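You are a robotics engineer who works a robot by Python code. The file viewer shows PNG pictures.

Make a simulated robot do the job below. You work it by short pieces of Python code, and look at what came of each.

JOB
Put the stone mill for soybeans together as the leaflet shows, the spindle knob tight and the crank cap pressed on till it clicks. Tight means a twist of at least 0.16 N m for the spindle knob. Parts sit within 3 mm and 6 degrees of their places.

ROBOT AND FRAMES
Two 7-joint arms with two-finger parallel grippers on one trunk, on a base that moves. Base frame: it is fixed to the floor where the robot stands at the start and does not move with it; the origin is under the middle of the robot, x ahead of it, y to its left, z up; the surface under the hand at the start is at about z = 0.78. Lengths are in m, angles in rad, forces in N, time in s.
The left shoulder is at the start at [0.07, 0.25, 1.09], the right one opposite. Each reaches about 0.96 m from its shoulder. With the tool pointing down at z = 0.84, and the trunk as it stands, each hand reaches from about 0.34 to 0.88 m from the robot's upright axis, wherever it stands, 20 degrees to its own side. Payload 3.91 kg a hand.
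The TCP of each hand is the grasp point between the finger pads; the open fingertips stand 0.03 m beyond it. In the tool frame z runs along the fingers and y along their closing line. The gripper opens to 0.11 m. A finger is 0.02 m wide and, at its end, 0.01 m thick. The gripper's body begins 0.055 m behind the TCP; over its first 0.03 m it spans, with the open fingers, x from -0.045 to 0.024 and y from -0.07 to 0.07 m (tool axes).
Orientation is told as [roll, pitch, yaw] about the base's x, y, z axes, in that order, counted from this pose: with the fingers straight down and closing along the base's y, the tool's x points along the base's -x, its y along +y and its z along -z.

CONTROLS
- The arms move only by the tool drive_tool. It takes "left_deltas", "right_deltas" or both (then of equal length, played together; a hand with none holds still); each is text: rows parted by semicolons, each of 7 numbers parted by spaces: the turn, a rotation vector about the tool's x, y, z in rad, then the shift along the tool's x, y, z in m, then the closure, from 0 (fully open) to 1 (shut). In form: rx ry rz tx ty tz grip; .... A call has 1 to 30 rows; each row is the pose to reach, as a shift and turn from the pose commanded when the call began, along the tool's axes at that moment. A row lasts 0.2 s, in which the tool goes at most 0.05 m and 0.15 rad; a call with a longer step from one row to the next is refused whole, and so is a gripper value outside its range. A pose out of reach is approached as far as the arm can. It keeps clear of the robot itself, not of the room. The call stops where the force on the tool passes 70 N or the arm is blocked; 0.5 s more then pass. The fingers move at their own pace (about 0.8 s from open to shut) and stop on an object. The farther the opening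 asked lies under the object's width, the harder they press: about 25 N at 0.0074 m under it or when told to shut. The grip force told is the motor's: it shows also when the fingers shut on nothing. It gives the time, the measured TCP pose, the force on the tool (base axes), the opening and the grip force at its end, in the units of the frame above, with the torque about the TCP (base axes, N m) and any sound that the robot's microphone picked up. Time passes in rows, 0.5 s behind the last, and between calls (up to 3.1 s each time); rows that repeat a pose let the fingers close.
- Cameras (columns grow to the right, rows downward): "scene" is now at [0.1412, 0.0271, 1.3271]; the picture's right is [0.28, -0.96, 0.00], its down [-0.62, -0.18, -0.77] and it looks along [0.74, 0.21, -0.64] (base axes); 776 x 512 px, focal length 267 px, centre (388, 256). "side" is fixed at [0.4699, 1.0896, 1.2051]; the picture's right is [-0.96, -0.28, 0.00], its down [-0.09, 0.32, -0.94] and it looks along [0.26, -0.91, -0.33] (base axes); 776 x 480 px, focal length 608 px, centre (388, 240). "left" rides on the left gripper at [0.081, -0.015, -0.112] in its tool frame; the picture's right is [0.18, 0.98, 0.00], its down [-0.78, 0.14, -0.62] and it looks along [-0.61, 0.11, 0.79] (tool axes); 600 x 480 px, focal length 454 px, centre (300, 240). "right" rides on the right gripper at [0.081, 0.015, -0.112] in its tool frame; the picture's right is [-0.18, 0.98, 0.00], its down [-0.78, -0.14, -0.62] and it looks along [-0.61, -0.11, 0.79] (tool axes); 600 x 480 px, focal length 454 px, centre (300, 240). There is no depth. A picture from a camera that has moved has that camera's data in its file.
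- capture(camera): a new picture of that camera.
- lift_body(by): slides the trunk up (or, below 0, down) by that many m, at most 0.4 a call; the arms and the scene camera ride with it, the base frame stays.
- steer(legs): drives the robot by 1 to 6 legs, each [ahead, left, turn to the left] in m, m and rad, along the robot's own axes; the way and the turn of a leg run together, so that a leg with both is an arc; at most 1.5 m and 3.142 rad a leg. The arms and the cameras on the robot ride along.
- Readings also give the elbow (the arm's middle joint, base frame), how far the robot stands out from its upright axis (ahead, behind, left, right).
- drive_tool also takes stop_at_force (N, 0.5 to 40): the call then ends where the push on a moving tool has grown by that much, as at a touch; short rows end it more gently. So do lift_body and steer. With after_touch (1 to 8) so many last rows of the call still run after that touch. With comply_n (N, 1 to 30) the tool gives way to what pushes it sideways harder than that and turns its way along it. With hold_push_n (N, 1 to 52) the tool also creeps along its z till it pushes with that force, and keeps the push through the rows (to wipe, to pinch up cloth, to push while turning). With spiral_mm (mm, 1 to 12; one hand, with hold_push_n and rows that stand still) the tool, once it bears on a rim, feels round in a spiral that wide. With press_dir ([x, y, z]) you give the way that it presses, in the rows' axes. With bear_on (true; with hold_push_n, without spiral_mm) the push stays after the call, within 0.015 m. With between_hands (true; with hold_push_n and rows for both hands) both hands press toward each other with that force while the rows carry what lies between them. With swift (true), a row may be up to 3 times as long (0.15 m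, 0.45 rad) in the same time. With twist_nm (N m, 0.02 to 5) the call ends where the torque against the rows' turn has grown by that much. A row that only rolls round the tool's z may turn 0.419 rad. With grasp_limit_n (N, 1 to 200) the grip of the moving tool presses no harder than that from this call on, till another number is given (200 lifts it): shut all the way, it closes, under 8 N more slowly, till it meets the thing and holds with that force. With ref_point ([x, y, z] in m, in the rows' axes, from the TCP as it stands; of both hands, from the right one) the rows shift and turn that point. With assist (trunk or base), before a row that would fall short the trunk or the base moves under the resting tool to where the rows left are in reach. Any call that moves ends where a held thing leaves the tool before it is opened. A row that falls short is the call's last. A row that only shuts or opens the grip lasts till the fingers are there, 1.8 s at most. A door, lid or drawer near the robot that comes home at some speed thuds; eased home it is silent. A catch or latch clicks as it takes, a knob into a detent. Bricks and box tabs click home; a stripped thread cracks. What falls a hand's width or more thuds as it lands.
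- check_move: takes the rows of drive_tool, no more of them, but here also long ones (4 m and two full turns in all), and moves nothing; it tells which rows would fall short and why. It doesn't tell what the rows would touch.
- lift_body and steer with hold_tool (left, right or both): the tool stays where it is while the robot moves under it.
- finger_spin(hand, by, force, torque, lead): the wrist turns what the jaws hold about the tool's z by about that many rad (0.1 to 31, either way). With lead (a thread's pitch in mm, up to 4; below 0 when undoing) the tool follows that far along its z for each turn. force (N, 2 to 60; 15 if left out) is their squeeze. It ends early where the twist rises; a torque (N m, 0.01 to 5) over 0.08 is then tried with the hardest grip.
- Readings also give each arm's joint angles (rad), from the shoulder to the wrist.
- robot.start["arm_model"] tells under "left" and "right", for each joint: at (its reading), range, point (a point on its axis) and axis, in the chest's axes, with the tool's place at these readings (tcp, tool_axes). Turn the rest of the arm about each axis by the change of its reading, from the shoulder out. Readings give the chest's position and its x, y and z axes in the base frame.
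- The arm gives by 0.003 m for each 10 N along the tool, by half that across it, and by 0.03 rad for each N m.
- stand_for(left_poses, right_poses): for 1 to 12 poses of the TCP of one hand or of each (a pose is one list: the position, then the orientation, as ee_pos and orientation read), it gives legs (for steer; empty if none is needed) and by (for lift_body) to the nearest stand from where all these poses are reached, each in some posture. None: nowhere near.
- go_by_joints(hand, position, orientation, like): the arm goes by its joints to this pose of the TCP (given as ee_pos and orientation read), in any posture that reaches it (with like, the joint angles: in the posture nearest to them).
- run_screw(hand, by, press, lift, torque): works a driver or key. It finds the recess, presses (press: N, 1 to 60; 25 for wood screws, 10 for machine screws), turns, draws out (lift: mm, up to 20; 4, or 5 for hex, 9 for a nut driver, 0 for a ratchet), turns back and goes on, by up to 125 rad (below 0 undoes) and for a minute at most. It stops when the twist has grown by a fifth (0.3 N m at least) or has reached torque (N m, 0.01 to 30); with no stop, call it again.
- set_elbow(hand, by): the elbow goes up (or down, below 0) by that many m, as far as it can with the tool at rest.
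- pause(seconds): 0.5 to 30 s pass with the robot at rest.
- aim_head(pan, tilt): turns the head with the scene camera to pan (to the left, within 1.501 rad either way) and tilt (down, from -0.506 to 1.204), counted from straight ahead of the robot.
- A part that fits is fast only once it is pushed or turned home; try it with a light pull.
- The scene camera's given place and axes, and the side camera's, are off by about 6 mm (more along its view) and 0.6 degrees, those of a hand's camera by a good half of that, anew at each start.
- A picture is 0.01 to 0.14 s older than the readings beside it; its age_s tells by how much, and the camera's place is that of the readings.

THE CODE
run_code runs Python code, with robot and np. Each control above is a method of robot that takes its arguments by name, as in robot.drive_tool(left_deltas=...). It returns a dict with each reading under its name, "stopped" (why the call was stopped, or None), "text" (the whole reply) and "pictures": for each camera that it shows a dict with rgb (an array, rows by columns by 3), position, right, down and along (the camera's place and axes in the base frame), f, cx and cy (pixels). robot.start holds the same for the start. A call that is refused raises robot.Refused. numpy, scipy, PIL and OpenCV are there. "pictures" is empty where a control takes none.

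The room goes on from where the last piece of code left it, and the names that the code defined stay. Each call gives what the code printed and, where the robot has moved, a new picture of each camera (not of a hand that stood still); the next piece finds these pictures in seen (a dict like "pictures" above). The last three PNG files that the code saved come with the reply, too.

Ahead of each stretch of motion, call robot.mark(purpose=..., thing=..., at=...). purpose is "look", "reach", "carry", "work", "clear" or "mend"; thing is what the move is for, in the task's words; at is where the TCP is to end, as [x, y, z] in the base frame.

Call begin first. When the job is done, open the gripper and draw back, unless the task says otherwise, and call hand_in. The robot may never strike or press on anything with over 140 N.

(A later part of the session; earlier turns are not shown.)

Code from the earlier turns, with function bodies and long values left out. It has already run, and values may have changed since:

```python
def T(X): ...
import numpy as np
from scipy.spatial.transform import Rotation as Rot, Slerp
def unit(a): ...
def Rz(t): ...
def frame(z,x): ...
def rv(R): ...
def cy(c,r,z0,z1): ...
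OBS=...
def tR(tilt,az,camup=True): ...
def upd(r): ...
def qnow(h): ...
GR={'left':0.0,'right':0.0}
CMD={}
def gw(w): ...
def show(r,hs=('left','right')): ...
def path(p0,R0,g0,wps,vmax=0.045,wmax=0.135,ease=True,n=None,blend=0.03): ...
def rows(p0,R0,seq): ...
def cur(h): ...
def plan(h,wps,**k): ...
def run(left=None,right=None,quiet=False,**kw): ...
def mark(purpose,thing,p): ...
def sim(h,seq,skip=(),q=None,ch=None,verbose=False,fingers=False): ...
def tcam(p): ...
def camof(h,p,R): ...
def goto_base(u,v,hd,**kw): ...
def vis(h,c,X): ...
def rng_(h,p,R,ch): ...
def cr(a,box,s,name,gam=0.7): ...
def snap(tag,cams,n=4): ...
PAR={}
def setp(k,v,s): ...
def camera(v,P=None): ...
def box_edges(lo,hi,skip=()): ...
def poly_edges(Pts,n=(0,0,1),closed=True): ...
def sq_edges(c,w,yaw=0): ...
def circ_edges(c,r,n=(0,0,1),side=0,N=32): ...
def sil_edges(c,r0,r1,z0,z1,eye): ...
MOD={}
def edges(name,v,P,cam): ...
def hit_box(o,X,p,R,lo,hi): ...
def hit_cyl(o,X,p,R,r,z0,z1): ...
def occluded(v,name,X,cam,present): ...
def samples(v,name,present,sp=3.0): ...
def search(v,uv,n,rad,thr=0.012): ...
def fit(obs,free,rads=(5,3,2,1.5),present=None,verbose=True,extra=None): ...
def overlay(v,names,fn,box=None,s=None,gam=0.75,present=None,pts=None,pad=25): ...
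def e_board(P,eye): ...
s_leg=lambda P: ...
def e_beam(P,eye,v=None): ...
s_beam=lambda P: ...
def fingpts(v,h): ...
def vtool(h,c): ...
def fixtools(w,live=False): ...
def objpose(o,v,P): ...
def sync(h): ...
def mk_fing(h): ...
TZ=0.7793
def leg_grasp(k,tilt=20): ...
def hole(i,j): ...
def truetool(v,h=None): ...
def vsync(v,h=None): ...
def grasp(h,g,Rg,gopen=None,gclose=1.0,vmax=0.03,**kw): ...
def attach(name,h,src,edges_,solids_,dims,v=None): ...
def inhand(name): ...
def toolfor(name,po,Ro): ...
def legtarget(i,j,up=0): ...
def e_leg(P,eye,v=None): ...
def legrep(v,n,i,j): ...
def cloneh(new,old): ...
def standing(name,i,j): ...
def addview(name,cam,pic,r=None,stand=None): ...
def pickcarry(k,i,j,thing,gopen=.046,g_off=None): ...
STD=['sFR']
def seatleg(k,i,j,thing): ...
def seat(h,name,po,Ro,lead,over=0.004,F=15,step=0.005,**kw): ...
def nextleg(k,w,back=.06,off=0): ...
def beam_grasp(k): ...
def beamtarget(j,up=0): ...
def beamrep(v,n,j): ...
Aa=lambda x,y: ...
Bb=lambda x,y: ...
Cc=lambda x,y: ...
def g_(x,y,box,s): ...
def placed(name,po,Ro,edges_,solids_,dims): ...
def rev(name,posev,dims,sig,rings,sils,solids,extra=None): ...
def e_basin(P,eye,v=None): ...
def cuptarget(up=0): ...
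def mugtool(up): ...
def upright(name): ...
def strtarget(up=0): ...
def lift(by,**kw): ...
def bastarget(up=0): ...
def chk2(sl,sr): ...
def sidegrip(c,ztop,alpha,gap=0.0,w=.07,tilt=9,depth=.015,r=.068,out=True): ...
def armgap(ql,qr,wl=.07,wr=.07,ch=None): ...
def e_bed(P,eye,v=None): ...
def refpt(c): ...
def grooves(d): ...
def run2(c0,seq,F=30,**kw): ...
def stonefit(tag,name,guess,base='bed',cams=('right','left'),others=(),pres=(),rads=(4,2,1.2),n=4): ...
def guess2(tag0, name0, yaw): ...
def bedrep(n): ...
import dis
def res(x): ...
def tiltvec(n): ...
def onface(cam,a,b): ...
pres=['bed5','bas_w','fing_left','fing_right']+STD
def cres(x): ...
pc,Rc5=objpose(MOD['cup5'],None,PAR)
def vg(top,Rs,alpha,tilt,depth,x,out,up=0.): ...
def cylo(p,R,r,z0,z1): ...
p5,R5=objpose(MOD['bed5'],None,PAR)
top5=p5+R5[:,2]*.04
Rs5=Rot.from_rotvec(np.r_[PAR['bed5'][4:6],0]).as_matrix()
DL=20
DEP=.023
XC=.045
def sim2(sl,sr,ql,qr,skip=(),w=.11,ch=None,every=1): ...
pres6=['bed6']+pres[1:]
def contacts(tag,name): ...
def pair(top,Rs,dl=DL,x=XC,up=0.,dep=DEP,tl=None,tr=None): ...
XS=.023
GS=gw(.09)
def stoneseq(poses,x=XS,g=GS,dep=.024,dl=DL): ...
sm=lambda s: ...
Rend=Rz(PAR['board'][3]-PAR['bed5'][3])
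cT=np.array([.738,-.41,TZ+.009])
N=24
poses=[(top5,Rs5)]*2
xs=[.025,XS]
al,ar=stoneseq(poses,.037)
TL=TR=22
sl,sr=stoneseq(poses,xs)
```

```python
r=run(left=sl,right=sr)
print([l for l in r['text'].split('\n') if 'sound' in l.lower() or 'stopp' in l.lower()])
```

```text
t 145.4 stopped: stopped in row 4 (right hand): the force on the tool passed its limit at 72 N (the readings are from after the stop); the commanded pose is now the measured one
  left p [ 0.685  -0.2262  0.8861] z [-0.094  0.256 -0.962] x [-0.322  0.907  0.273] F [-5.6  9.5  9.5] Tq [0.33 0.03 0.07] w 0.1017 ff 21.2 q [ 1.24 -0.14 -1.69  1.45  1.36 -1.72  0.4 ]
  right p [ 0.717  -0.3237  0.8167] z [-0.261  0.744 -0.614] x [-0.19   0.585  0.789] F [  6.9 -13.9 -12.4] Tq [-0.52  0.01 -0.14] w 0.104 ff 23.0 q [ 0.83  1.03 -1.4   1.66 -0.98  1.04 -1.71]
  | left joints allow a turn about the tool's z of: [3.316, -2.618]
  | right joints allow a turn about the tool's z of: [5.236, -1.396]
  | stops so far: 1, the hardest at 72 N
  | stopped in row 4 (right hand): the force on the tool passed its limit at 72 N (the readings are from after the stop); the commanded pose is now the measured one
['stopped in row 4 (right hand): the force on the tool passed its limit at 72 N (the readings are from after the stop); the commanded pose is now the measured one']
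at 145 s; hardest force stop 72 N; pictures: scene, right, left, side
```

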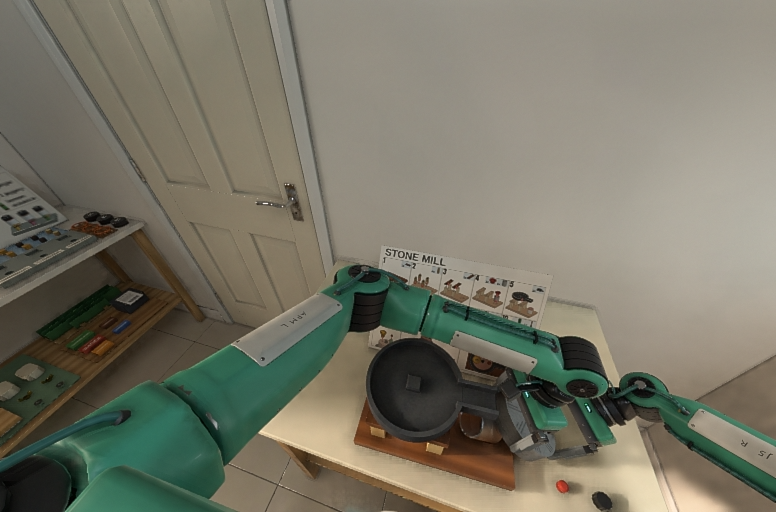

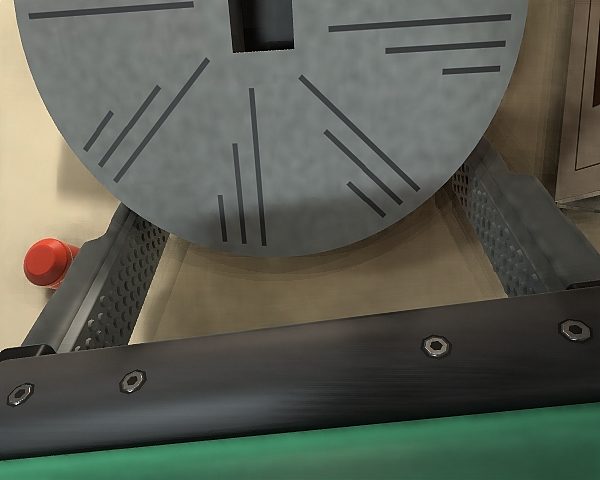

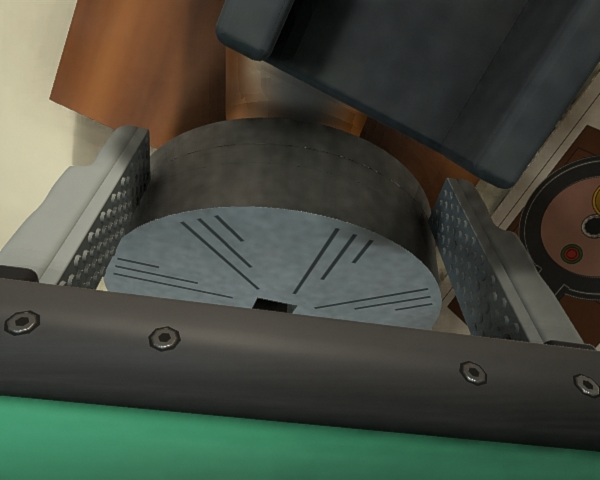

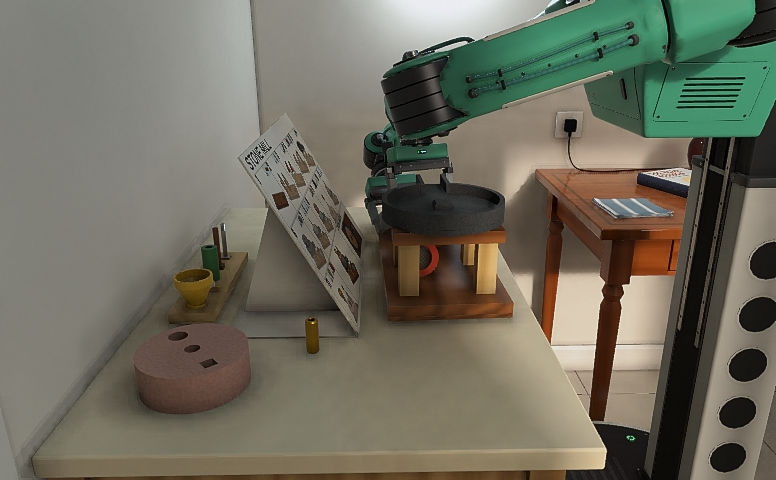

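```python
def brief(f):
    out=[]
    for i in dis.get_instructions(f):
        if i.opname.startswith(('LOAD','STORE','COMPARE','BINARY_OP','CONTAINS')): out.append(('=' if i.opname.startswith('STORE') else '')+str(i.argrepr).replace(' + NULL|self','').replace(' + NULL',''))
        elif 'JUMP' in i.opname or i.opname in('RETURN_VALUE','CALL','BINARY_SUBSCR','DELETE_SUBSCR'): out.append({'CALL':'()','BINARY_SUBSCR':'[]'}.get(i.opname,i.opname[:14]))
    print(f.__name__,' '.join(out))
for f_ in(cur,run,sync,rows): brief(f_)
print(CMD)
```

```text
cur h CMD  POP_JUMP_IF_FA CMD h [] RETURN_VALUE pose h () RETURN_VALUE
run 'left' left 'right' right h s =h, s s POP_JUMP_IF_NO JUMP_BACKWARD h list s () JUMP_BACKWARD =seqs =h =s max <code object <genexpr> at 0x7f7bf3cb4230, file "<string>", line 51> seqs values () () () =N seqs values () =s, s s -1 [] N len s () - * += =s JUMP_BACKWARD 0 =i i, N bool(<) POP_JUMP_IF_FA N, i - 30 bool(<=) POP_JUMP_IF_FA N, i - JUMP_FORWARD int np ceil N, i - np ceil N, i - 30 / () / () () =m seqs items () h s =h, s h '_deltas' + rows cur h () s, i i, m + JUMP_BACKWARD =a =h =s upd robot drive_tool () a kw () =r seqs items () =h, s s, i m + 1 - [] 2 [] GR h = s, i m + 1 - [] None 2 CMD h = pose h () =pm, Rm r 'stopped' [] POP_JUMP_IF_TR any kw <code object <genexpr> at 0x7f7bf3cb4330, file "<string>", line 61> ('hold_push_n', 'comply_n') () () POP_JUMP_IF_TR np linalg norm pm CMD h [] 0 [] - () 0.012 bool(>) POP_JUMP_IF_TR JUMP_BACKWARD CMD pop h () JUMP_BACKWARD i, m += =i r 'stopped' [] POP_JUMP_IF_FA JUMP_FORWARD i, N bool(<) POP_JUMP_IF_FA JUMP_BACKWARD quiet POP_JUMP_IF_TR show r tuple seqs () () r RETURN_VALUE =s =h =s =h
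sync vtool h tcam robot capture h ('camera',) 'pictures' [] h [] () () =p, R p, R PAR 'fing_' h + [] None 3 @ + =p h CMD  POP_JUMP_IF_FA p CMD h [] 0 [] - JUMP_FORWARD None =d p, R CMD h = d RETURN_VALUE
rows '; ' join R0 p0 <code object <genexpr> at 0x7f7bf9ad6db0, file "<string>", line 45> seq () () RETURN_VALUE
{}
at 145 s; pictures: none, as the robot has not moved
```

```python
def runb(sl,sr,**kw):
    """two-hand rows that keep the commanded poses even when the arms are sprung"""
    i=0;N=len(sl)
    while i<N:
        m=N-i if N-i<=30 else int(np.ceil((N-i)/np.ceil((N-i)/30)))
        r=upd(robot.drive_tool(left_deltas=rows(*CMD['left'],sl[i:i+m]),right_deltas=rows(*CMD['right'],sr[i:i+m]),**kw))
        for h,s in(('left',sl),('right',sr)): CMD[h]=s[i+m-1][:2];GR[h]=s[i+m-1][2]
        i+=m
        if r['stopped']: CMD.clear();break
    show(r);return r
r=upd(robot.drive_tool(left_deltas='0 0 0 0 0 0 0',right_deltas='0 0 0 0 0 0 0'));GR['left']=GR['right']=0;show(r)
snap('m4',['left','right','scene'],3)
setp('bed6',PAR['bed5'],[.004]*3+[.03]*3)
fit({'m4_left':['bed6'],'m4_right':['bed6'],'m4_scene':['bed6','board']},['bed6','view_m4_left','view_m4_right'],rads=(14,10,7,5,3,2,1.5),present=pres6)
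print(PAR['bed6']-PAR['bed5'],PAR['view_m4_left'],PAR['view_m4_right'])
contacts('m4','bed6')
overlay('m4_left',['bed6','fing_left'],'a.png',present=pres6,box=(80,90,500,330),s=3.)
```

```text
t 146.0 stopped: None
  left p [ 0.6842 -0.2287  0.885 ] z [-0.092  0.247 -0.965] x [-0.323  0.909  0.264] F [-1.5  1.5  2.8] Tq [ 0.09 -0.04  0.03] w 0.11 ff 0.0 q [ 1.24 -0.14 -1.69  1.45  1.36 -1.71  0.39]
  right p [ 0.7167 -0.3191  0.8201] z [-0.269  0.752 -0.602] x [-0.19   0.571  0.799] F [-0.1 -2.6 -3.4] Tq [-0.14 -0.06  0.02] w 0.1102 ff 0.1 q [ 0.83  1.02 -1.4   1.66 -0.97  1.04 -1.71]
  | left joints allow a turn about the tool's z of: [3.316, -2.618]
  | right joints allow a turn about the tool's z of: [5.236, -1.396]
  | stops so far: 1, the hardest at 72 N
bed6 [ 0.6922 -0.2524  0.8176  0.2039  0.5484  0.2092] +- [0.4 0.4 0.6 1.6 2.1 1.9]
{'m4_left': (410, 0.17), 'm4_right': (410, 0.14), 'm4_scene': (148, 0.26)}
[-0.0007 -0.0003  0.0002  0.0078 -0.0036  0.0056] [-0.0001 -0.0011  0.0001  0.001  -0.0016  0.0017] [ 0.0008  0.0004 -0.0008 -0.0002  0.0008 -0.002 ]
left -1 r 0.0676 z 0.0170 ang 152.3 w 0.1100 tilt 18.3
left 1 r 0.0677 z 0.0178 ang 43.4 w 0.1100 tilt 18.3
right -1 r 0.0674 z 0.0169 ang -137.5 w 0.1102 tilt 19.4
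right 1 r 0.0672 z 0.0174 ang -27.7 w 0.1102 tilt 19.4
a.png m4_left box (80, 90, 500, 330) scale 3.000
at 146 s; pictures: scene, right, left, side, a.png
```

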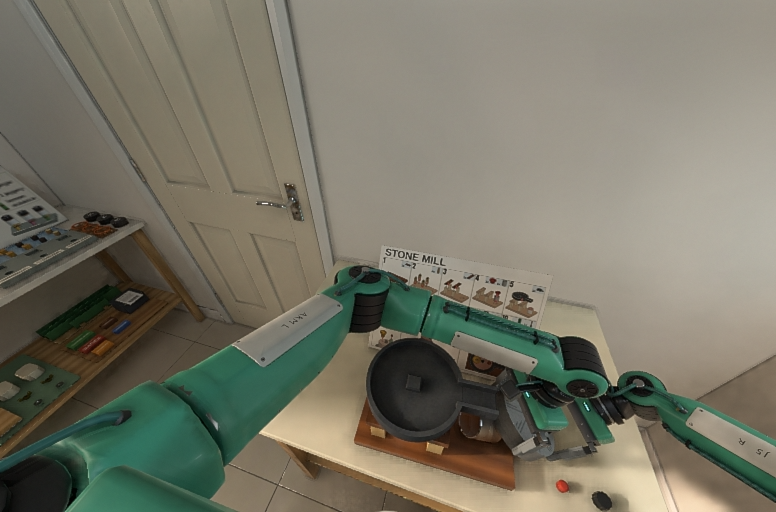

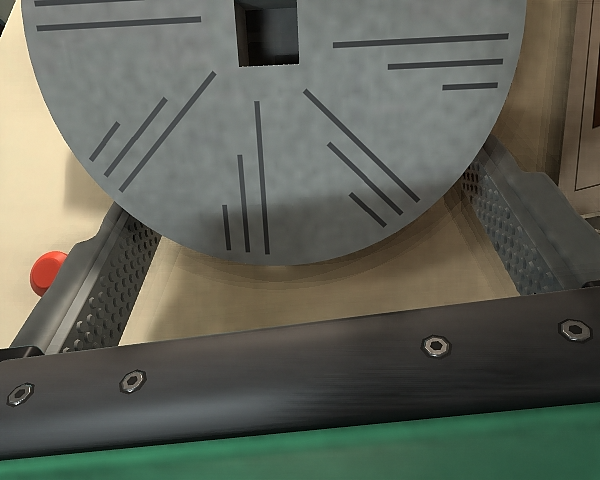

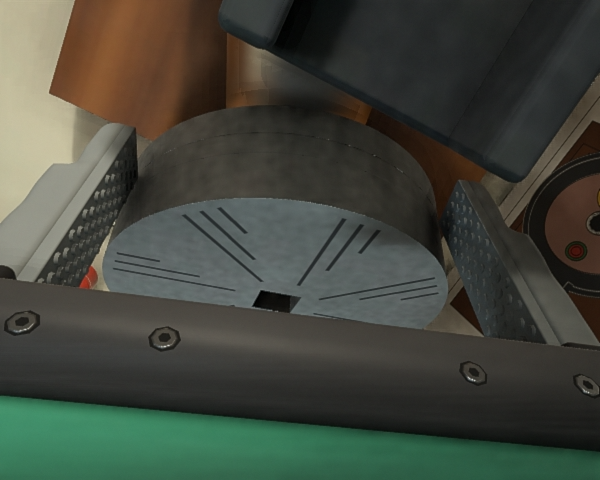

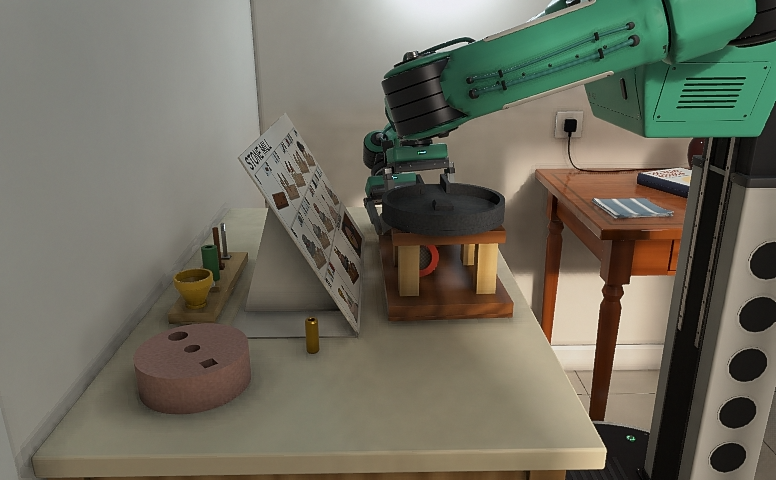

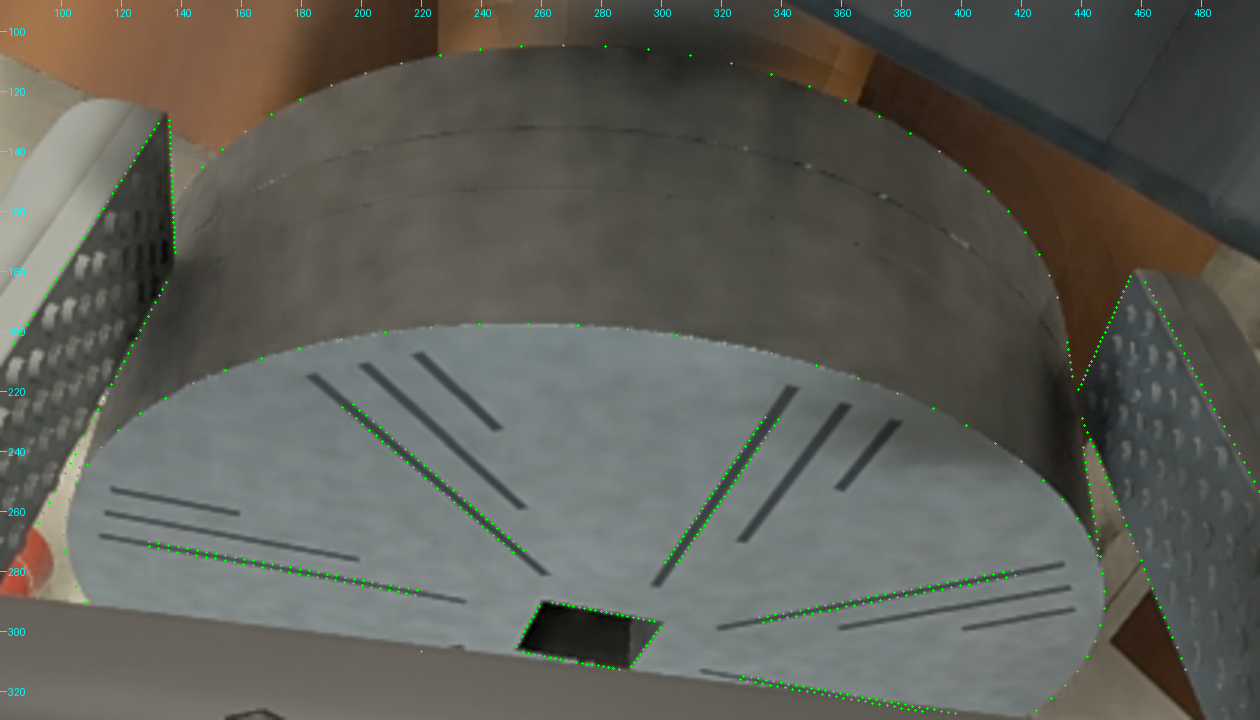

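```python
p5,R5=objpose(MOD['bed6'],None,PAR);top5=p5+R5[:,2]*.04;Rs5=Rot.from_rotvec(np.r_[PAR['bed6'][4:6],0]).as_matrix()
for h in('left','right'):
    p,R=truetool('m4_'+h,h);F=T(np.array(r[h+'_force']));CMD[h]=(p-F/3500,R)
Rend=Rz(PAR['board'][3]-PAR['bed6'][3]);XS=.0245
N=24;poses=[]
for i in range(1,N+1):
    s=i/N;a=sm((s-.1)/.8);b=sm((s-.35)/.65)
    Rs=Rot.from_rotvec(rv(Rend@Rs5.T)*b).as_matrix()@Rs5
    c_=p5+(cT-p5)*a;n_=Rs[:,2];low=.068*np.hypot(*n_[:2])
    c_[2]=max(TZ+low+.014*sm(s/.25)-.005*sm((s-.7)/.3),p5[2] if s<.1 else 0)
    poses.append((c_+n_*.04,Rs))
a1,b1=stoneseq([(top5,Rs5)]*4,[.034,.029,XS,XS],g=0,dep=.023);a2,b2=stoneseq([(top5,Rs5)]+poses,XS,dep=.023)
sl=a1+a2;sr=b1+b2
print((sl[0][0]-CMD['left'][0])*1000,(sr[0][0]-CMD['right'][0])*1000)
r=runb(sl[:11],sr[:11])
```

```text
[-0.0321 -1.7418 -2.6357] [-0.2067  2.9729  0.1199]
t 148.9 stopped: None
  left p [ 0.6898 -0.2441  0.8935] z [-0.088  0.217 -0.972] x [-0.329  0.915  0.234] F [-13.3  30.7  14.9] Tq [ 0.83  0.53 -0.28] w 0.1099 ff 25.0 q [ 1.24 -0.16 -1.67  1.43  1.35 -1.7   0.39]
  right p [ 0.7216 -0.3364  0.8307] z [-0.269  0.752 -0.602] x [-0.19   0.571  0.799] F [ 12.7 -31.  -28.6] Tq [-1.14 -0.44  0.02] w 0.1101 ff 25.1 q [ 0.83  1.05 -1.38  1.66 -0.96  1.09 -1.73]
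  | left joints allow a turn about the tool's z of: [3.316, -2.793]
  | right joints allow a turn about the tool's z of: [5.236, -1.396]
  | stops so far: 1, the hardest at 72 N
at 149 s; pictures: scene, right, left, side
```

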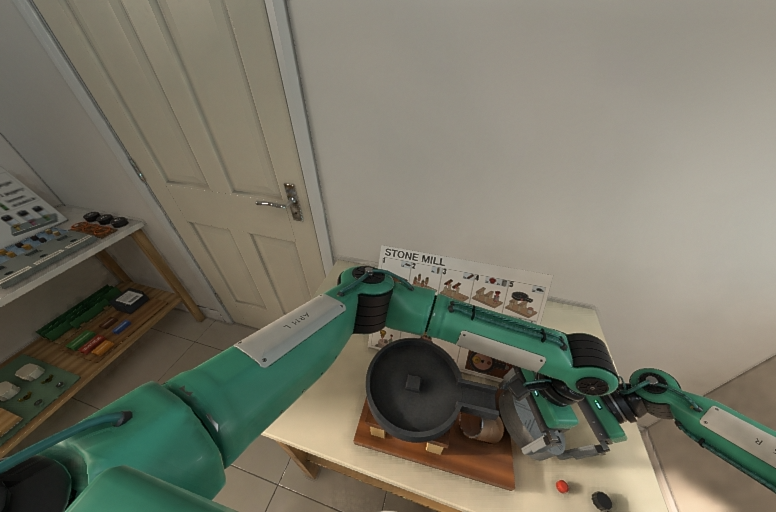

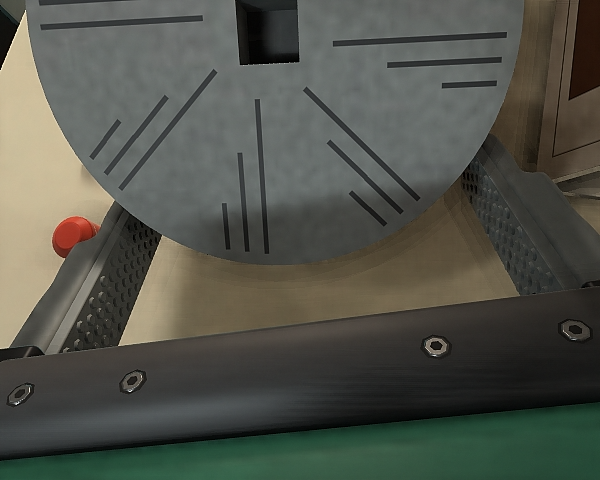

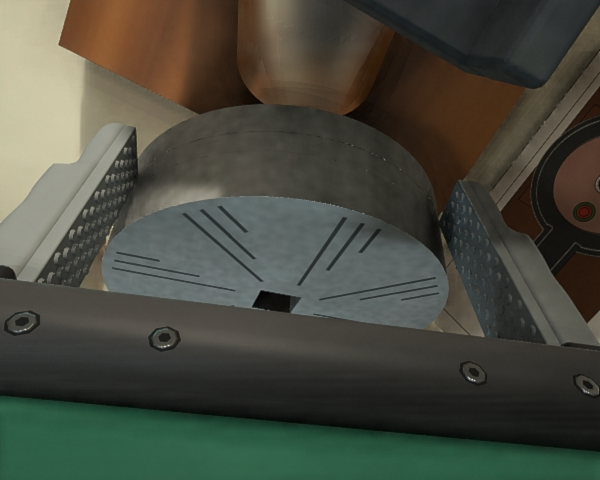

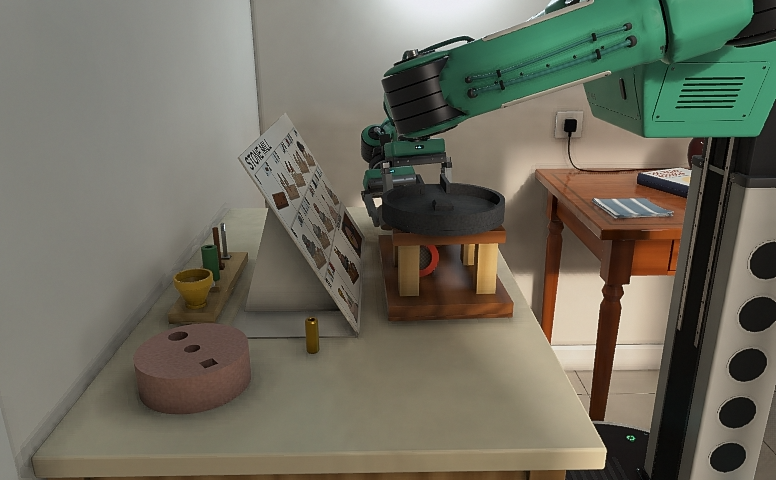

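```python
r=runb(sl[11:],sr[11:])
snap('m5',['left','right','scene'],3)
setp('bed7',np.r_[cT-[0,0,.002],PAR['board'][3],0,0],[.004]*3+[.03]*3);MOD['bed7']=dict(MOD['bed'],pose='bed7');pres7=['bed7']+pres[1:]
fit({'m5_left':['bed7'],'m5_right':['bed7'],'m5_scene':['bed7','board']},['bed7','view_m5_left','view_m5_right'],rads=(14,10,7,5,3,2,1.5),present=pres7)
contacts('m5','bed7')
```

```text
t 153.0 stopped: None
  left p [ 0.7291 -0.3537  0.8243] z [ 0.066 -0.323 -0.944] x [-0.178  0.927 -0.33 ] F [-9.3 34.3 -7.6] Tq [ 1.02  0.28 -0.35] w 0.1099 ff 24.6 q [ 1.09 -0.19 -1.66  1.26  1.06 -1.1   0.14]
  right p [ 0.75   -0.4675  0.8264] z [-0.056  0.335 -0.94 ] x [-0.169  0.925  0.34 ] F [ 10.  -33.8  -6.1] Tq [-0.95 -0.26  0.  ] w 0.1102 ff 24.7 q [ 0.97  1.21 -1.46  1.74 -1.5   1.05 -1.34]
  | left joints allow a turn about the tool's z of: [3.142, -2.618]
  | right joints allow a turn about the tool's z of: [4.363, -1.571]
  | stops so far: 1, the hardest at 72 N
bed7 [ 0.7402 -0.412   0.783   0.0504 -0.0452 -0.0069] +- [0.4 0.4 0.5 1.6 2.3 1.8]
{'m5_left': (380, 0.13), 'm5_right': (405, 0.14), 'm5_scene': (200, 0.25)}
left -1 r 0.0674 z 0.0171 ang 152.4 w 0.1099 tilt 16.6
left 1 r 0.0675 z 0.0178 ang 43.3 w 0.1099 tilt 16.6
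right -1 r 0.0672 z 0.0170 ang -137.7 w 0.1102 tilt 22.6
right 1 r 0.0670 z 0.0177 ang -27.4 w 0.1102 tilt 22.6
at 153 s; pictures: scene, right, left, side
```

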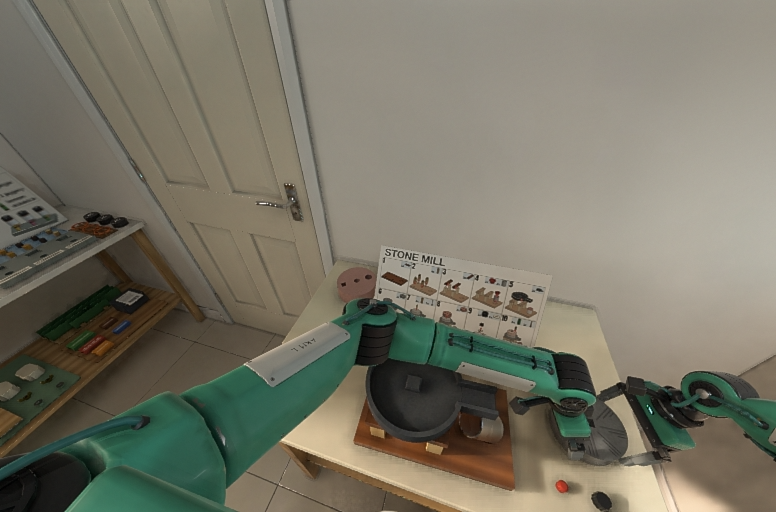

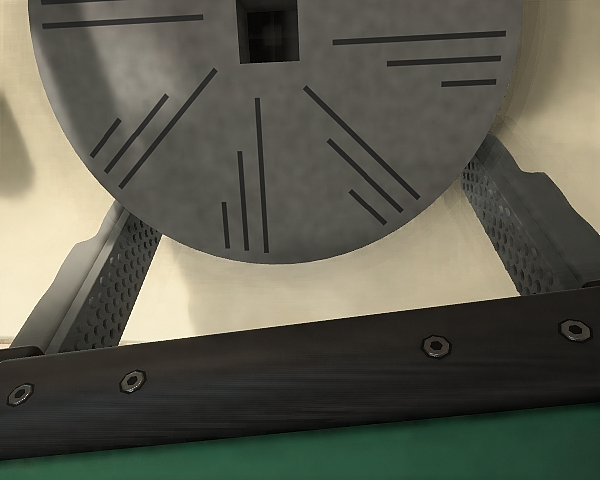

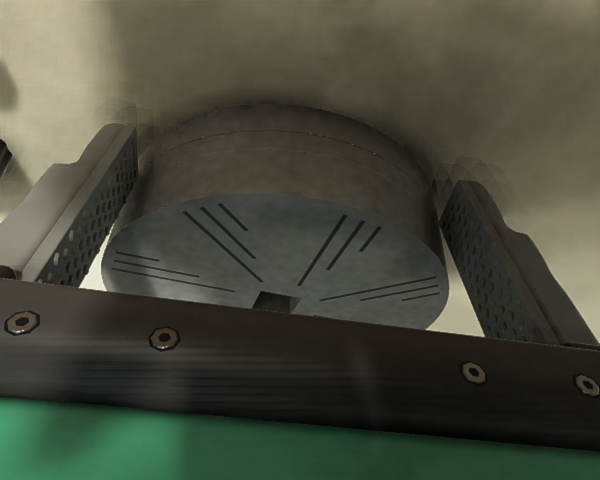

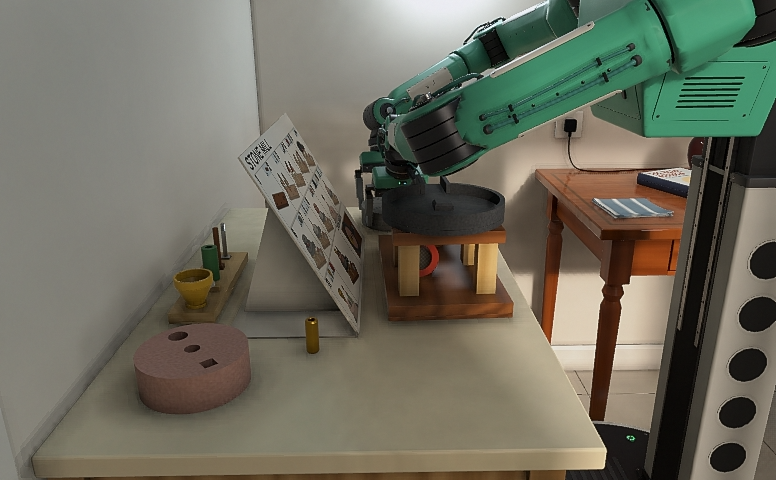

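```python
topE,RsE=poses[-1]
for x in(.0305,.034):
    a,b=stoneseq([(topE,RsE)]*3,[x-.002,x,x],g=0,dep=.023);r=runb(a,b)
    if r['left_force'][2]+r['right_force'][2]>-8: break
```

```text
t 153.6 stopped: None
  left p [ 0.7294 -0.3538  0.8242] z [ 0.065 -0.34  -0.938] x [-0.176  0.922 -0.346] F [-5.8 19.8 -8.4] Tq [ 0.63  0.28 -0.05] w 0.1101 ff 0.0 q [ 1.1  -0.18 -1.68  1.28  1.07 -1.08  0.15]
  right p [ 0.75   -0.468   0.8252] z [-0.061  0.354 -0.933] x [-0.168  0.918  0.359] F [  5.3 -19.9  -0.8] Tq [-0.61 -0.28 -0.13] w 0.11 ff 1.1 q [ 0.97  1.21 -1.45  1.73 -1.48  1.05 -1.35]
  | left joints allow a turn about the tool's z of: [3.316, -2.793]
  | right joints allow a turn about the tool's z of: [4.363, -1.571]
  | stops so far: 1, the hardest at 72 N
t 154.3 stopped: None
  left p [ 0.7281 -0.3529  0.8253] z [ 0.069 -0.349 -0.934] x [-0.175  0.918 -0.356] F [-3.2 11.  -8.1] Tq [ 0.44  0.22 -0.01] w 0.1101 ff 0.6 q [ 1.1  -0.17 -1.68  1.29  1.06 -1.07  0.16]
  right p [ 0.7493 -0.4673  0.8244] z [-0.066  0.359 -0.931] x [-0.17   0.915  0.365] F [  3.3 -11.8  -8.3] Tq [-0.41 -0.19 -0.15] w 0.1101 ff 0.0 q [ 0.96  1.21 -1.45  1.72 -1.47  1.05 -1.37]
  | left joints allow a turn about the tool's z of: [3.316, -2.793]
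  | right joints allow a turn about the tool's z of: [4.363, -1.571]
  | stops so far: 1, the hardest at 72 N
at 154 s; pictures: scene, side
```

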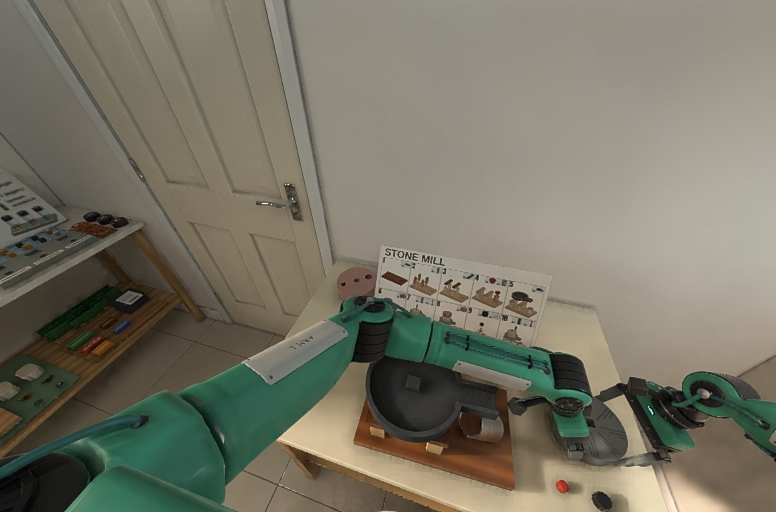

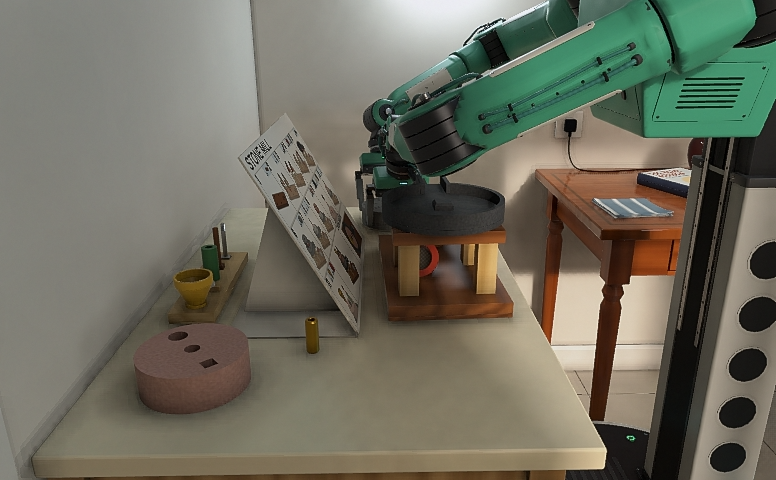

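```python
a,b=stoneseq([(topE-[0,0,.004],RsE),(topE-[0,0,.008],RsE),(topE-[0,0,.009],RsE),(topE-[0,0,.009],RsE),(topE-[0,0,.009],RsE)],[.034,.034,.038,.045,.05],g=0,dep=.023)
OBS['bed']=cy(cT[:2],.068,TZ,TZ+.04)
yawB=PAR['board'][3];cB=PAR['bas_w'][:3].copy()
Rb=frame([0,0,-1.],[-np.cos(yawB),-np.sin(yawB),0]);gB=cB+[0,0,.046]
azc=np.degrees(np.arctan2(Rc5[1,2],Rc5[0,2]));Rcup=tR(0,azc,True);print(azc,Rcup)
l1=path(a[-1][0],a[-1][1],0,[(a[-1][0]+[0.004,-.006,.06],a[-1][1],0),(np.array([.73,-.345,1.0]),tR(8,280,False),0),(np.array([.675,-.10,1.02]),Rz(-.3)@Rb,gw(.055)),(gB+[0,0,.028],Rb,gw(.05))],vmax=.042)
r1=path(b[-1][0],b[-1][1],0,[(b[-1][0]+[0.003,-.012,.05],b[-1][1],0),(np.array([.75,-.49,.95]),b[-1][1],0),(np.array([.70,-.33,.97]),Rcup,gw(.085))],n=len(l1))
print(len(l1),len(r1))
sl=a+l1;sr=b+r1
sim2(l1,r1,qnow('left'),qnow('right'),skip=('bed',));sim2(l1,r1,qnow('left'),qnow('right'));chk2(sl,sr)
```

```text
113.37178541826276 [[-0.3967  0.918  -0.    ]
 [ 0.918   0.3967  0.    ]
 [ 0.      0.     -1.    ]]
18 18
L (0.0059, 'basin', 'cam', 0) R (0.0148, 'table', 'fing', 0) gap (0.054, 'body', 'cam', 3) ik 0.0002 [ 1.24  0.5  -1.44  2.18  1.31 -1.7   1.69] [ 1.23  1.02 -1.44  2.22 -1.81  1.56 -0.79]
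L (0.0049, 'bed', 'fing', 0) R (0.0073, 'bed', 'fing', 0) gap (0.054, 'body', 'cam', 3) ik 0.0002 [ 1.24  0.5  -1.44  2.18  1.31 -1.7   1.69] [ 1.23  1.02 -1.44  2.22 -1.81  1.56 -0.79]
check2: every row is in reach
at 154 s; pictures: scene, side
```

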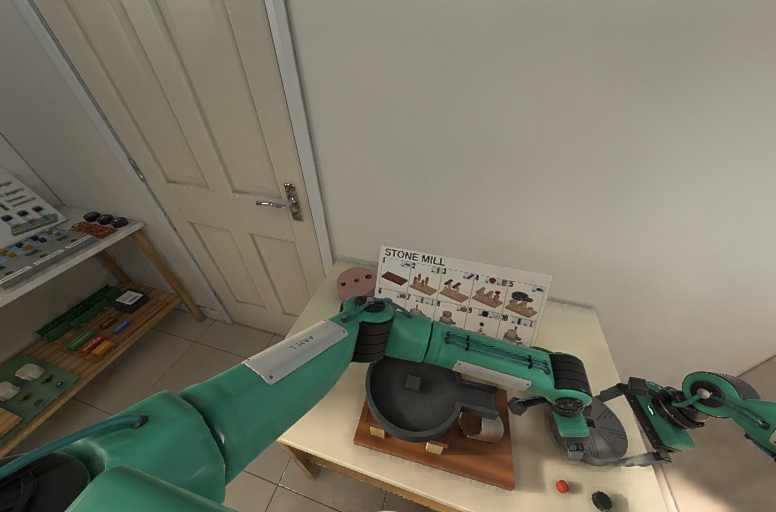

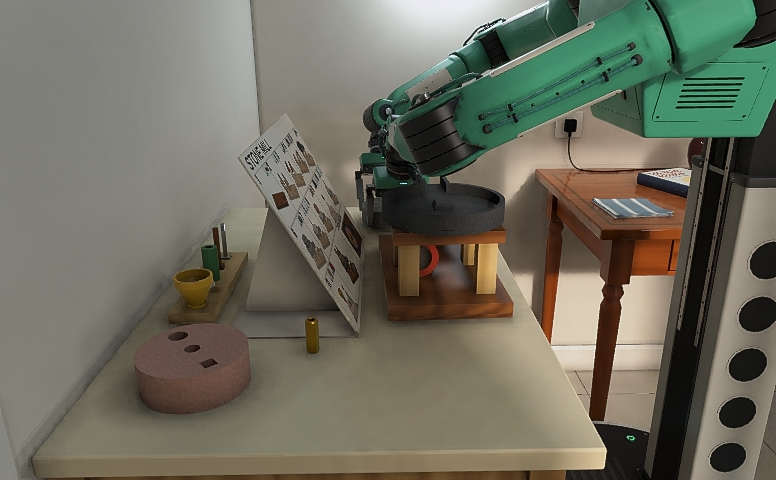

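```python
a=[];b=[]
for dz,x,tl in((.004,.034,21.5),(.008,.034,20.5),(.009,.038,19),(.009,.044,17),(.008,.049,15)):
    L,Rr=pair(topE-[0,0,dz],RsE,x=x,dep=.023,tl=tl,tr=22);a.append((L[0],L[1],0));b.append((Rr[0],Rr[1],0))
l1=path(a[-1][0],a[-1][1],0,[(a[-1][0]+[0.0,.002,.06],a[-1][1],0),(np.array([.73,-.335,1.0]),tR(8,280,False),0),(np.array([.675,-.10,1.02]),Rz(-.3)@Rb,gw(.055)),(gB+[0,0,.028],Rb,gw(.05))],vmax=.042)
r1=path(b[-1][0],b[-1][1],0,[(b[-1][0]+[0.003,-.012,.05],b[-1][1],0),(np.array([.75,-.49,.95]),b[-1][1],0),(np.array([.70,-.33,.97]),Rcup,gw(.085))],n=len(l1))
sl=a+l1;sr=b+r1
sim2(sl,sr,qnow('left'),qnow('right'),skip=('bed',));sim2(l1,r1,qnow('left'),qnow('right'))
mark('mend','bed stone',b[2][0])
r=runb(sl[:7],sr[:7])
if not r['stopped']:
    mark('mend','basin',l1[-1][0]);r=run(left=sl[7:],right=sr[7:])
```

```text
L (0.0098, 'table', 'fing', 2) R (0.0088, 'table', 'fing', 2) gap (0.041, 'body', 'cam', 1) ik 0.0002 [ 1.23  0.5  -1.43  2.18  1.31 -1.71  1.68] [ 1.23  1.02 -1.44  2.22 -1.81  1.56 -0.79]
L (0.0059, 'bed', 'fing', 0) R (0.0067, 'bed', 'fing', 0) gap (0.055, 'body', 'cam', 2) ik 0.0002 [ 1.23  0.5  -1.44  2.18  1.31 -1.71  1.68] [ 1.23  1.02 -1.44  2.22 -1.81  1.56 -0.79]
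t 156.2 stopped: None
  left p [ 0.7265 -0.3415  0.8678] z [ 0.054 -0.259 -0.964] x [-0.181  0.947 -0.265] F [-0.4  0.4  0.4] Tq [-0.01 -0.01 -0.01] w 0.11 ff 0.2 q [ 1.16 -0.18 -1.64  1.34  1.12 -1.23  0.18]
  right p [ 0.7519 -0.4839  0.8392] z [-0.073  0.376 -0.924] x [-0.173  0.907  0.383] F [0.3 0.2 0.3] Tq [ 0.04 -0.02  0.01] w 0.11 ff 0.0 q [ 0.97  1.23 -1.42  1.7  -1.42  1.09 -1.43]
  | left joints allow a turn about the tool's z of: [3.142, -3.142]
  | right joints allow a turn about the tool's z of: [4.363, -1.571]
  | stops so far: 1, the hardest at 72 N
t 159.8 stopped: None
  left p [ 0.6638 -0.0277  0.9856] z [ 0.004 -0.004 -1.   ] x [-0.999 -0.048 -0.004] F [ 0.6 -0.7 -0.6] Tq [-0.    0.02 -0.01] w 0.0501 ff 0.1 q [ 1.23  0.49 -1.43  2.19  1.3  -1.72  1.7 ]
  right p [ 0.7004 -0.3308  0.97  ] z [ 0.004  0.004 -1.   ] x [-0.391  0.92   0.002] F [0.5 0.6 0.3] Tq [-0.   -0.01  0.01] w 0.0849 ff 0.1 q [ 1.24  1.04 -1.45  2.23 -1.81  1.53 -0.79]
  | left joints allow a turn about the tool's z of: [4.712, -1.396]
  | right joints allow a turn about the tool's z of: [3.84, -2.094]
  | stops so far: 1, the hardest at 72 N
at 160 s; pictures: scene, right, left, side
```

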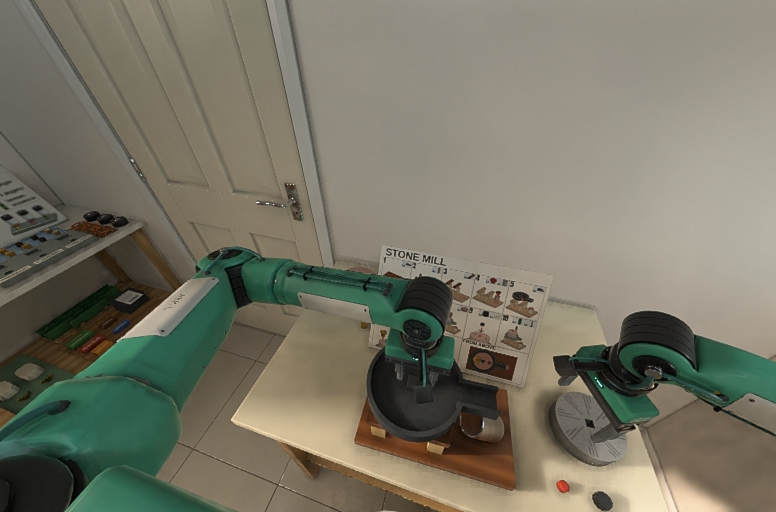

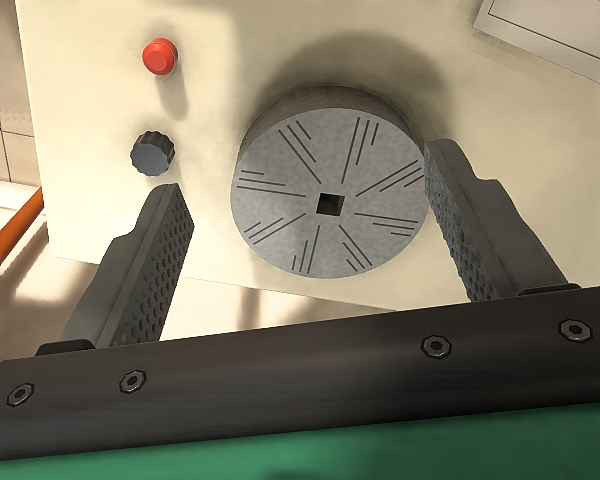

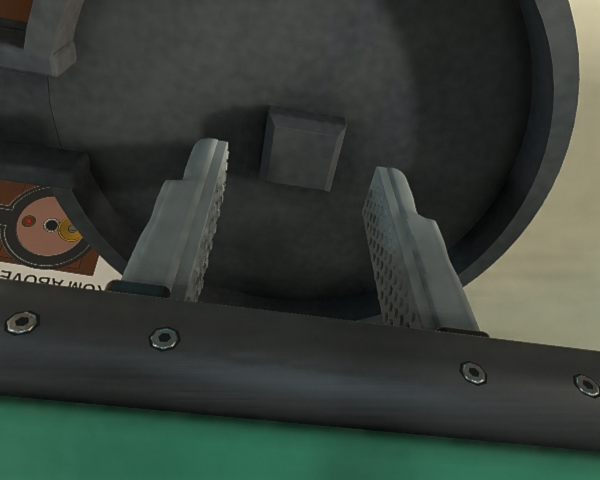

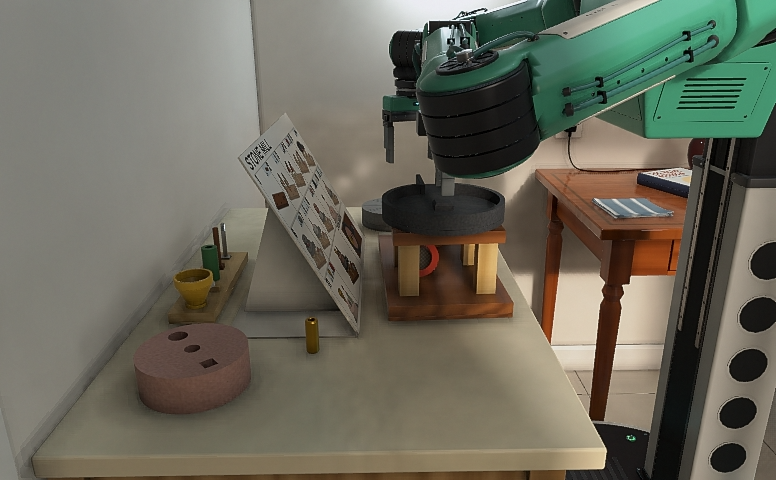

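```python
snap('m6',['left','right','scene','side'],6)
old={k:PAR[k].copy() for k in ['board','bas_w']+STD}
setp('bed8',np.r_[.739,-.411,TZ,PAR['bed7'][3]],[.004,.004,.0003,.03]);MOD['bed8']=dict(MOD['bed'],pose='bed8')
P8=['bed8','bas_w','board','cup5','fing_left','fing_right','cap','knob']+STD
for k in('board','bas_w'):
    setp(k+'_n',PAR[k],[.003,.003,.0005,.02,.003,.003][:len(PAR[k])]);MOD[k+'_n']=dict(MOD[k],pose=k+'_n')
P8n=[k+'_n' if k in('board','bas_w') else k for k in P8]
fit({'m6_left':['bas_w_n'],'m6_right':['bed8','cap','knob'],'m6_scene':['bed8','board_n','bas_w_n','table','cap','knob'],'m6_side':['board_n','bas_w_n','table','runner','bush']},['bed8','board_n','bas_w_n','view_m6_left','view_m6_right','view_m6_scene'],present=P8n)
print(PAR['board_n']-PAR['board'],PAR['bas_w_n']-PAR['bas_w'],PAR['view_m6_left'],PAR['view_m6_scene'])
overlay('m6_side',['board_n','bas_w_n']+STD,'a.png',present=P8n,box=(360,160,530,330))
overlay('m6_left',['bas_w_n'],'b.png',present=P8n,box=(0,0,600,340))
```

```text
bed8 [ 0.7382 -0.4105  0.7793  0.0534] +- [0.2 0.2 0.3 1.9]
board_n [ 0.6641 -0.0276  0.8069  0.0476] +- [0.3 0.4 0.3 2.2]
bas_w_n [ 0.6644 -0.0278  0.9123 -1.5262  0.0001  0.0013] +- [0.2 0.4 0.2 2.4 1.7 1.8]
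{'m6_left': (155, 0.22), 'm6_right': (555, 0.09), 'm6_scene': (621, 0.17), 'm6_side': (654, 0.18)}
[ 0.0002 -0.0002 -0.      0.0014] [ 0.0005 -0.0003  0.0004 -0.0016  0.0001  0.0013] [ 0.0006 -0.0007 -0.0001  0.0004  0.0008  0.0009] [ 0.0001  0.0001 -0.0003 -0.0002  0.0011  0.0011]
a.png m6_side box (360, 160, 530, 330) scale 5.882
b.png m6_left box (0, 0, 600, 340) scale 2.167
at 160 s; pictures: a.png, b.png
```

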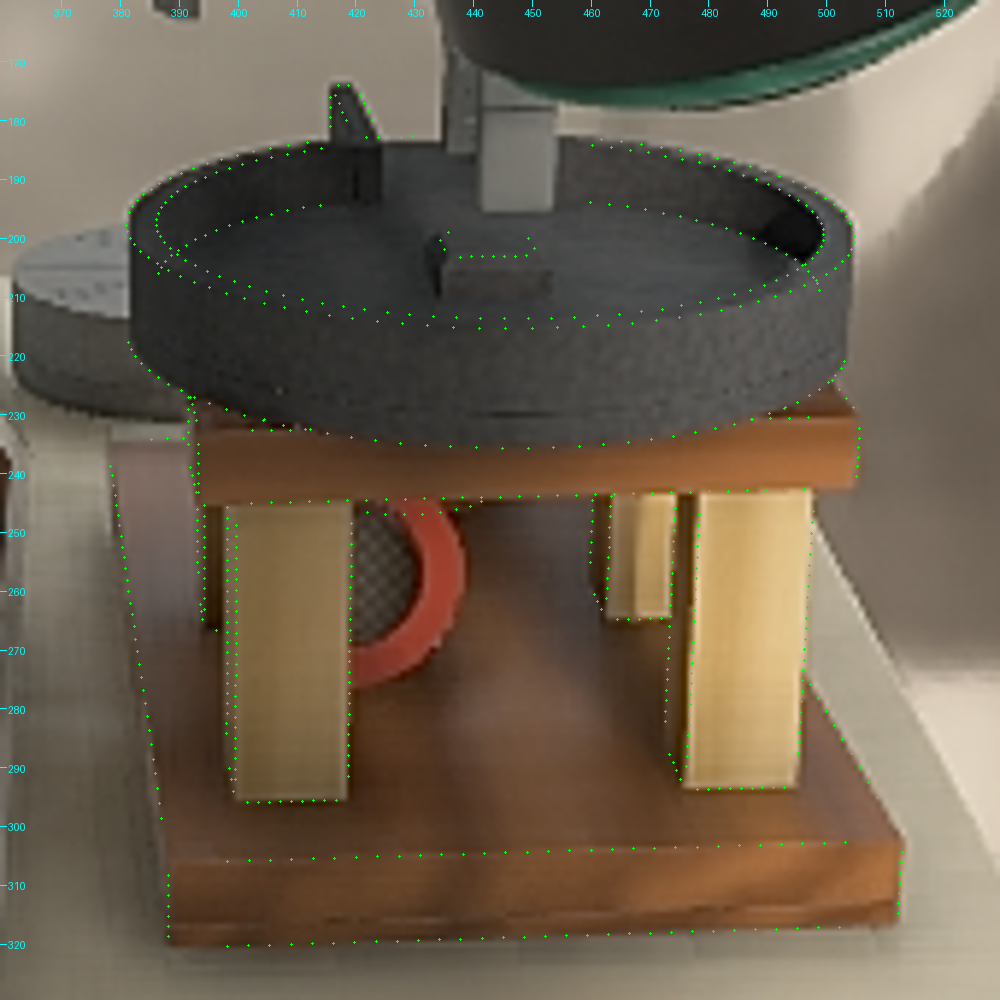

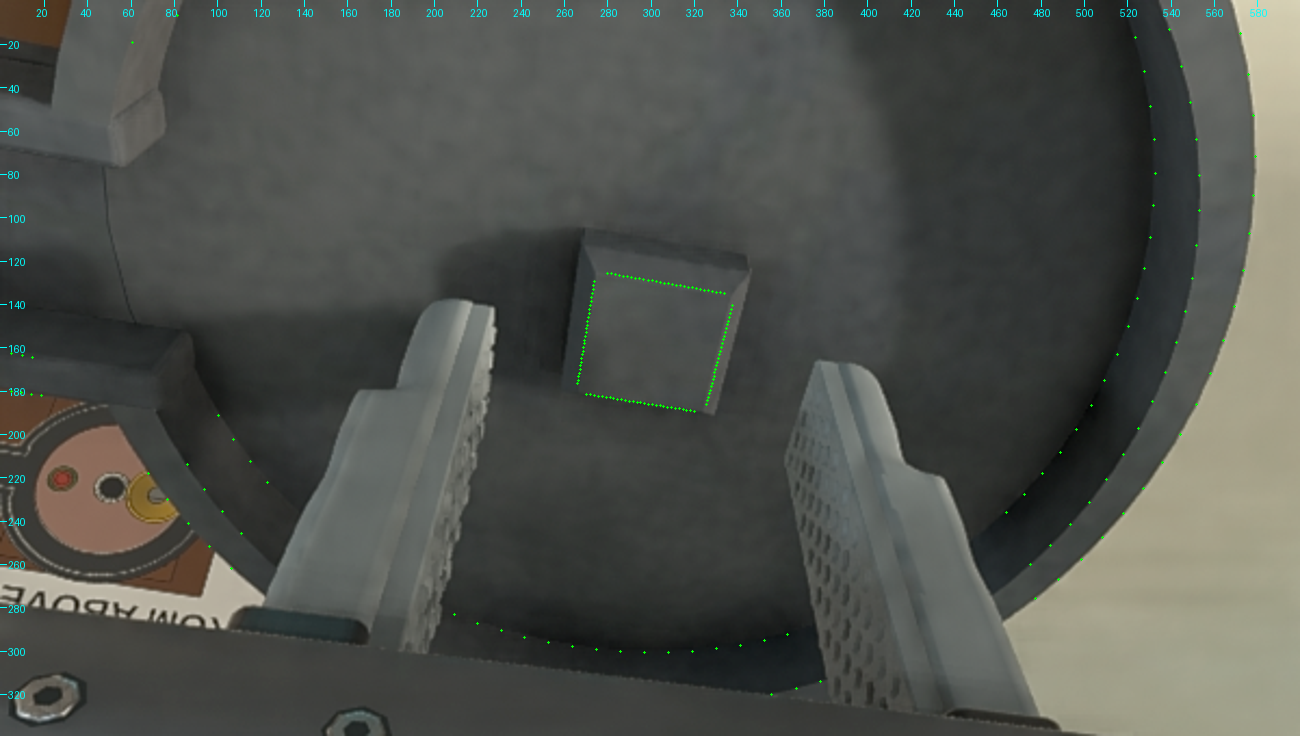

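```python
vsync('m6_left');cB=PAR['bas_w_n'][:3].copy();cB[2]=.9120
gB=cB+[0,0,.0455]
s=plan('left',[(gB,Rb,gw(.042))],vmax=.02)+[(gB,Rb,gw(.042)),(gB,Rb,1.0)]
r=run(left=s)
snap('m7',['left'],3)
fit({'m7_left':['bas_w_n']},['view_m7_left'],present=P8n)
p,R=truetool('m7_left','left');print((p-gB)*1000,np.degrees(rv(R@Rb.T)))
```

```text
vsync left [-1.9721 -1.7824 -0.2529] [-0.0029 -0.0018  0.0018]
t 161.6 stopped: None
  left p [ 0.6672 -0.0261  0.9566] z [ 0.004 -0.002 -1.   ] x [-0.999 -0.05  -0.004] F [ 1.1 -2.6  0.2] Tq [ 0.01 -0.04 -0.03] w 0.03 ff 24.7 q [ 1.18  0.5  -1.47  2.17  1.24 -1.68  1.67]
  | left joints allow a turn about the tool's z of: [4.712, -1.396]
  | stops so far: 1, the hardest at 72 N
{'m7_left': (136, 0.26)}
[ 0.7401 -0.1103 -0.8064] [-0.1019 -0.1805  0.1507]
at 162 s; pictures: scene, left, side
```

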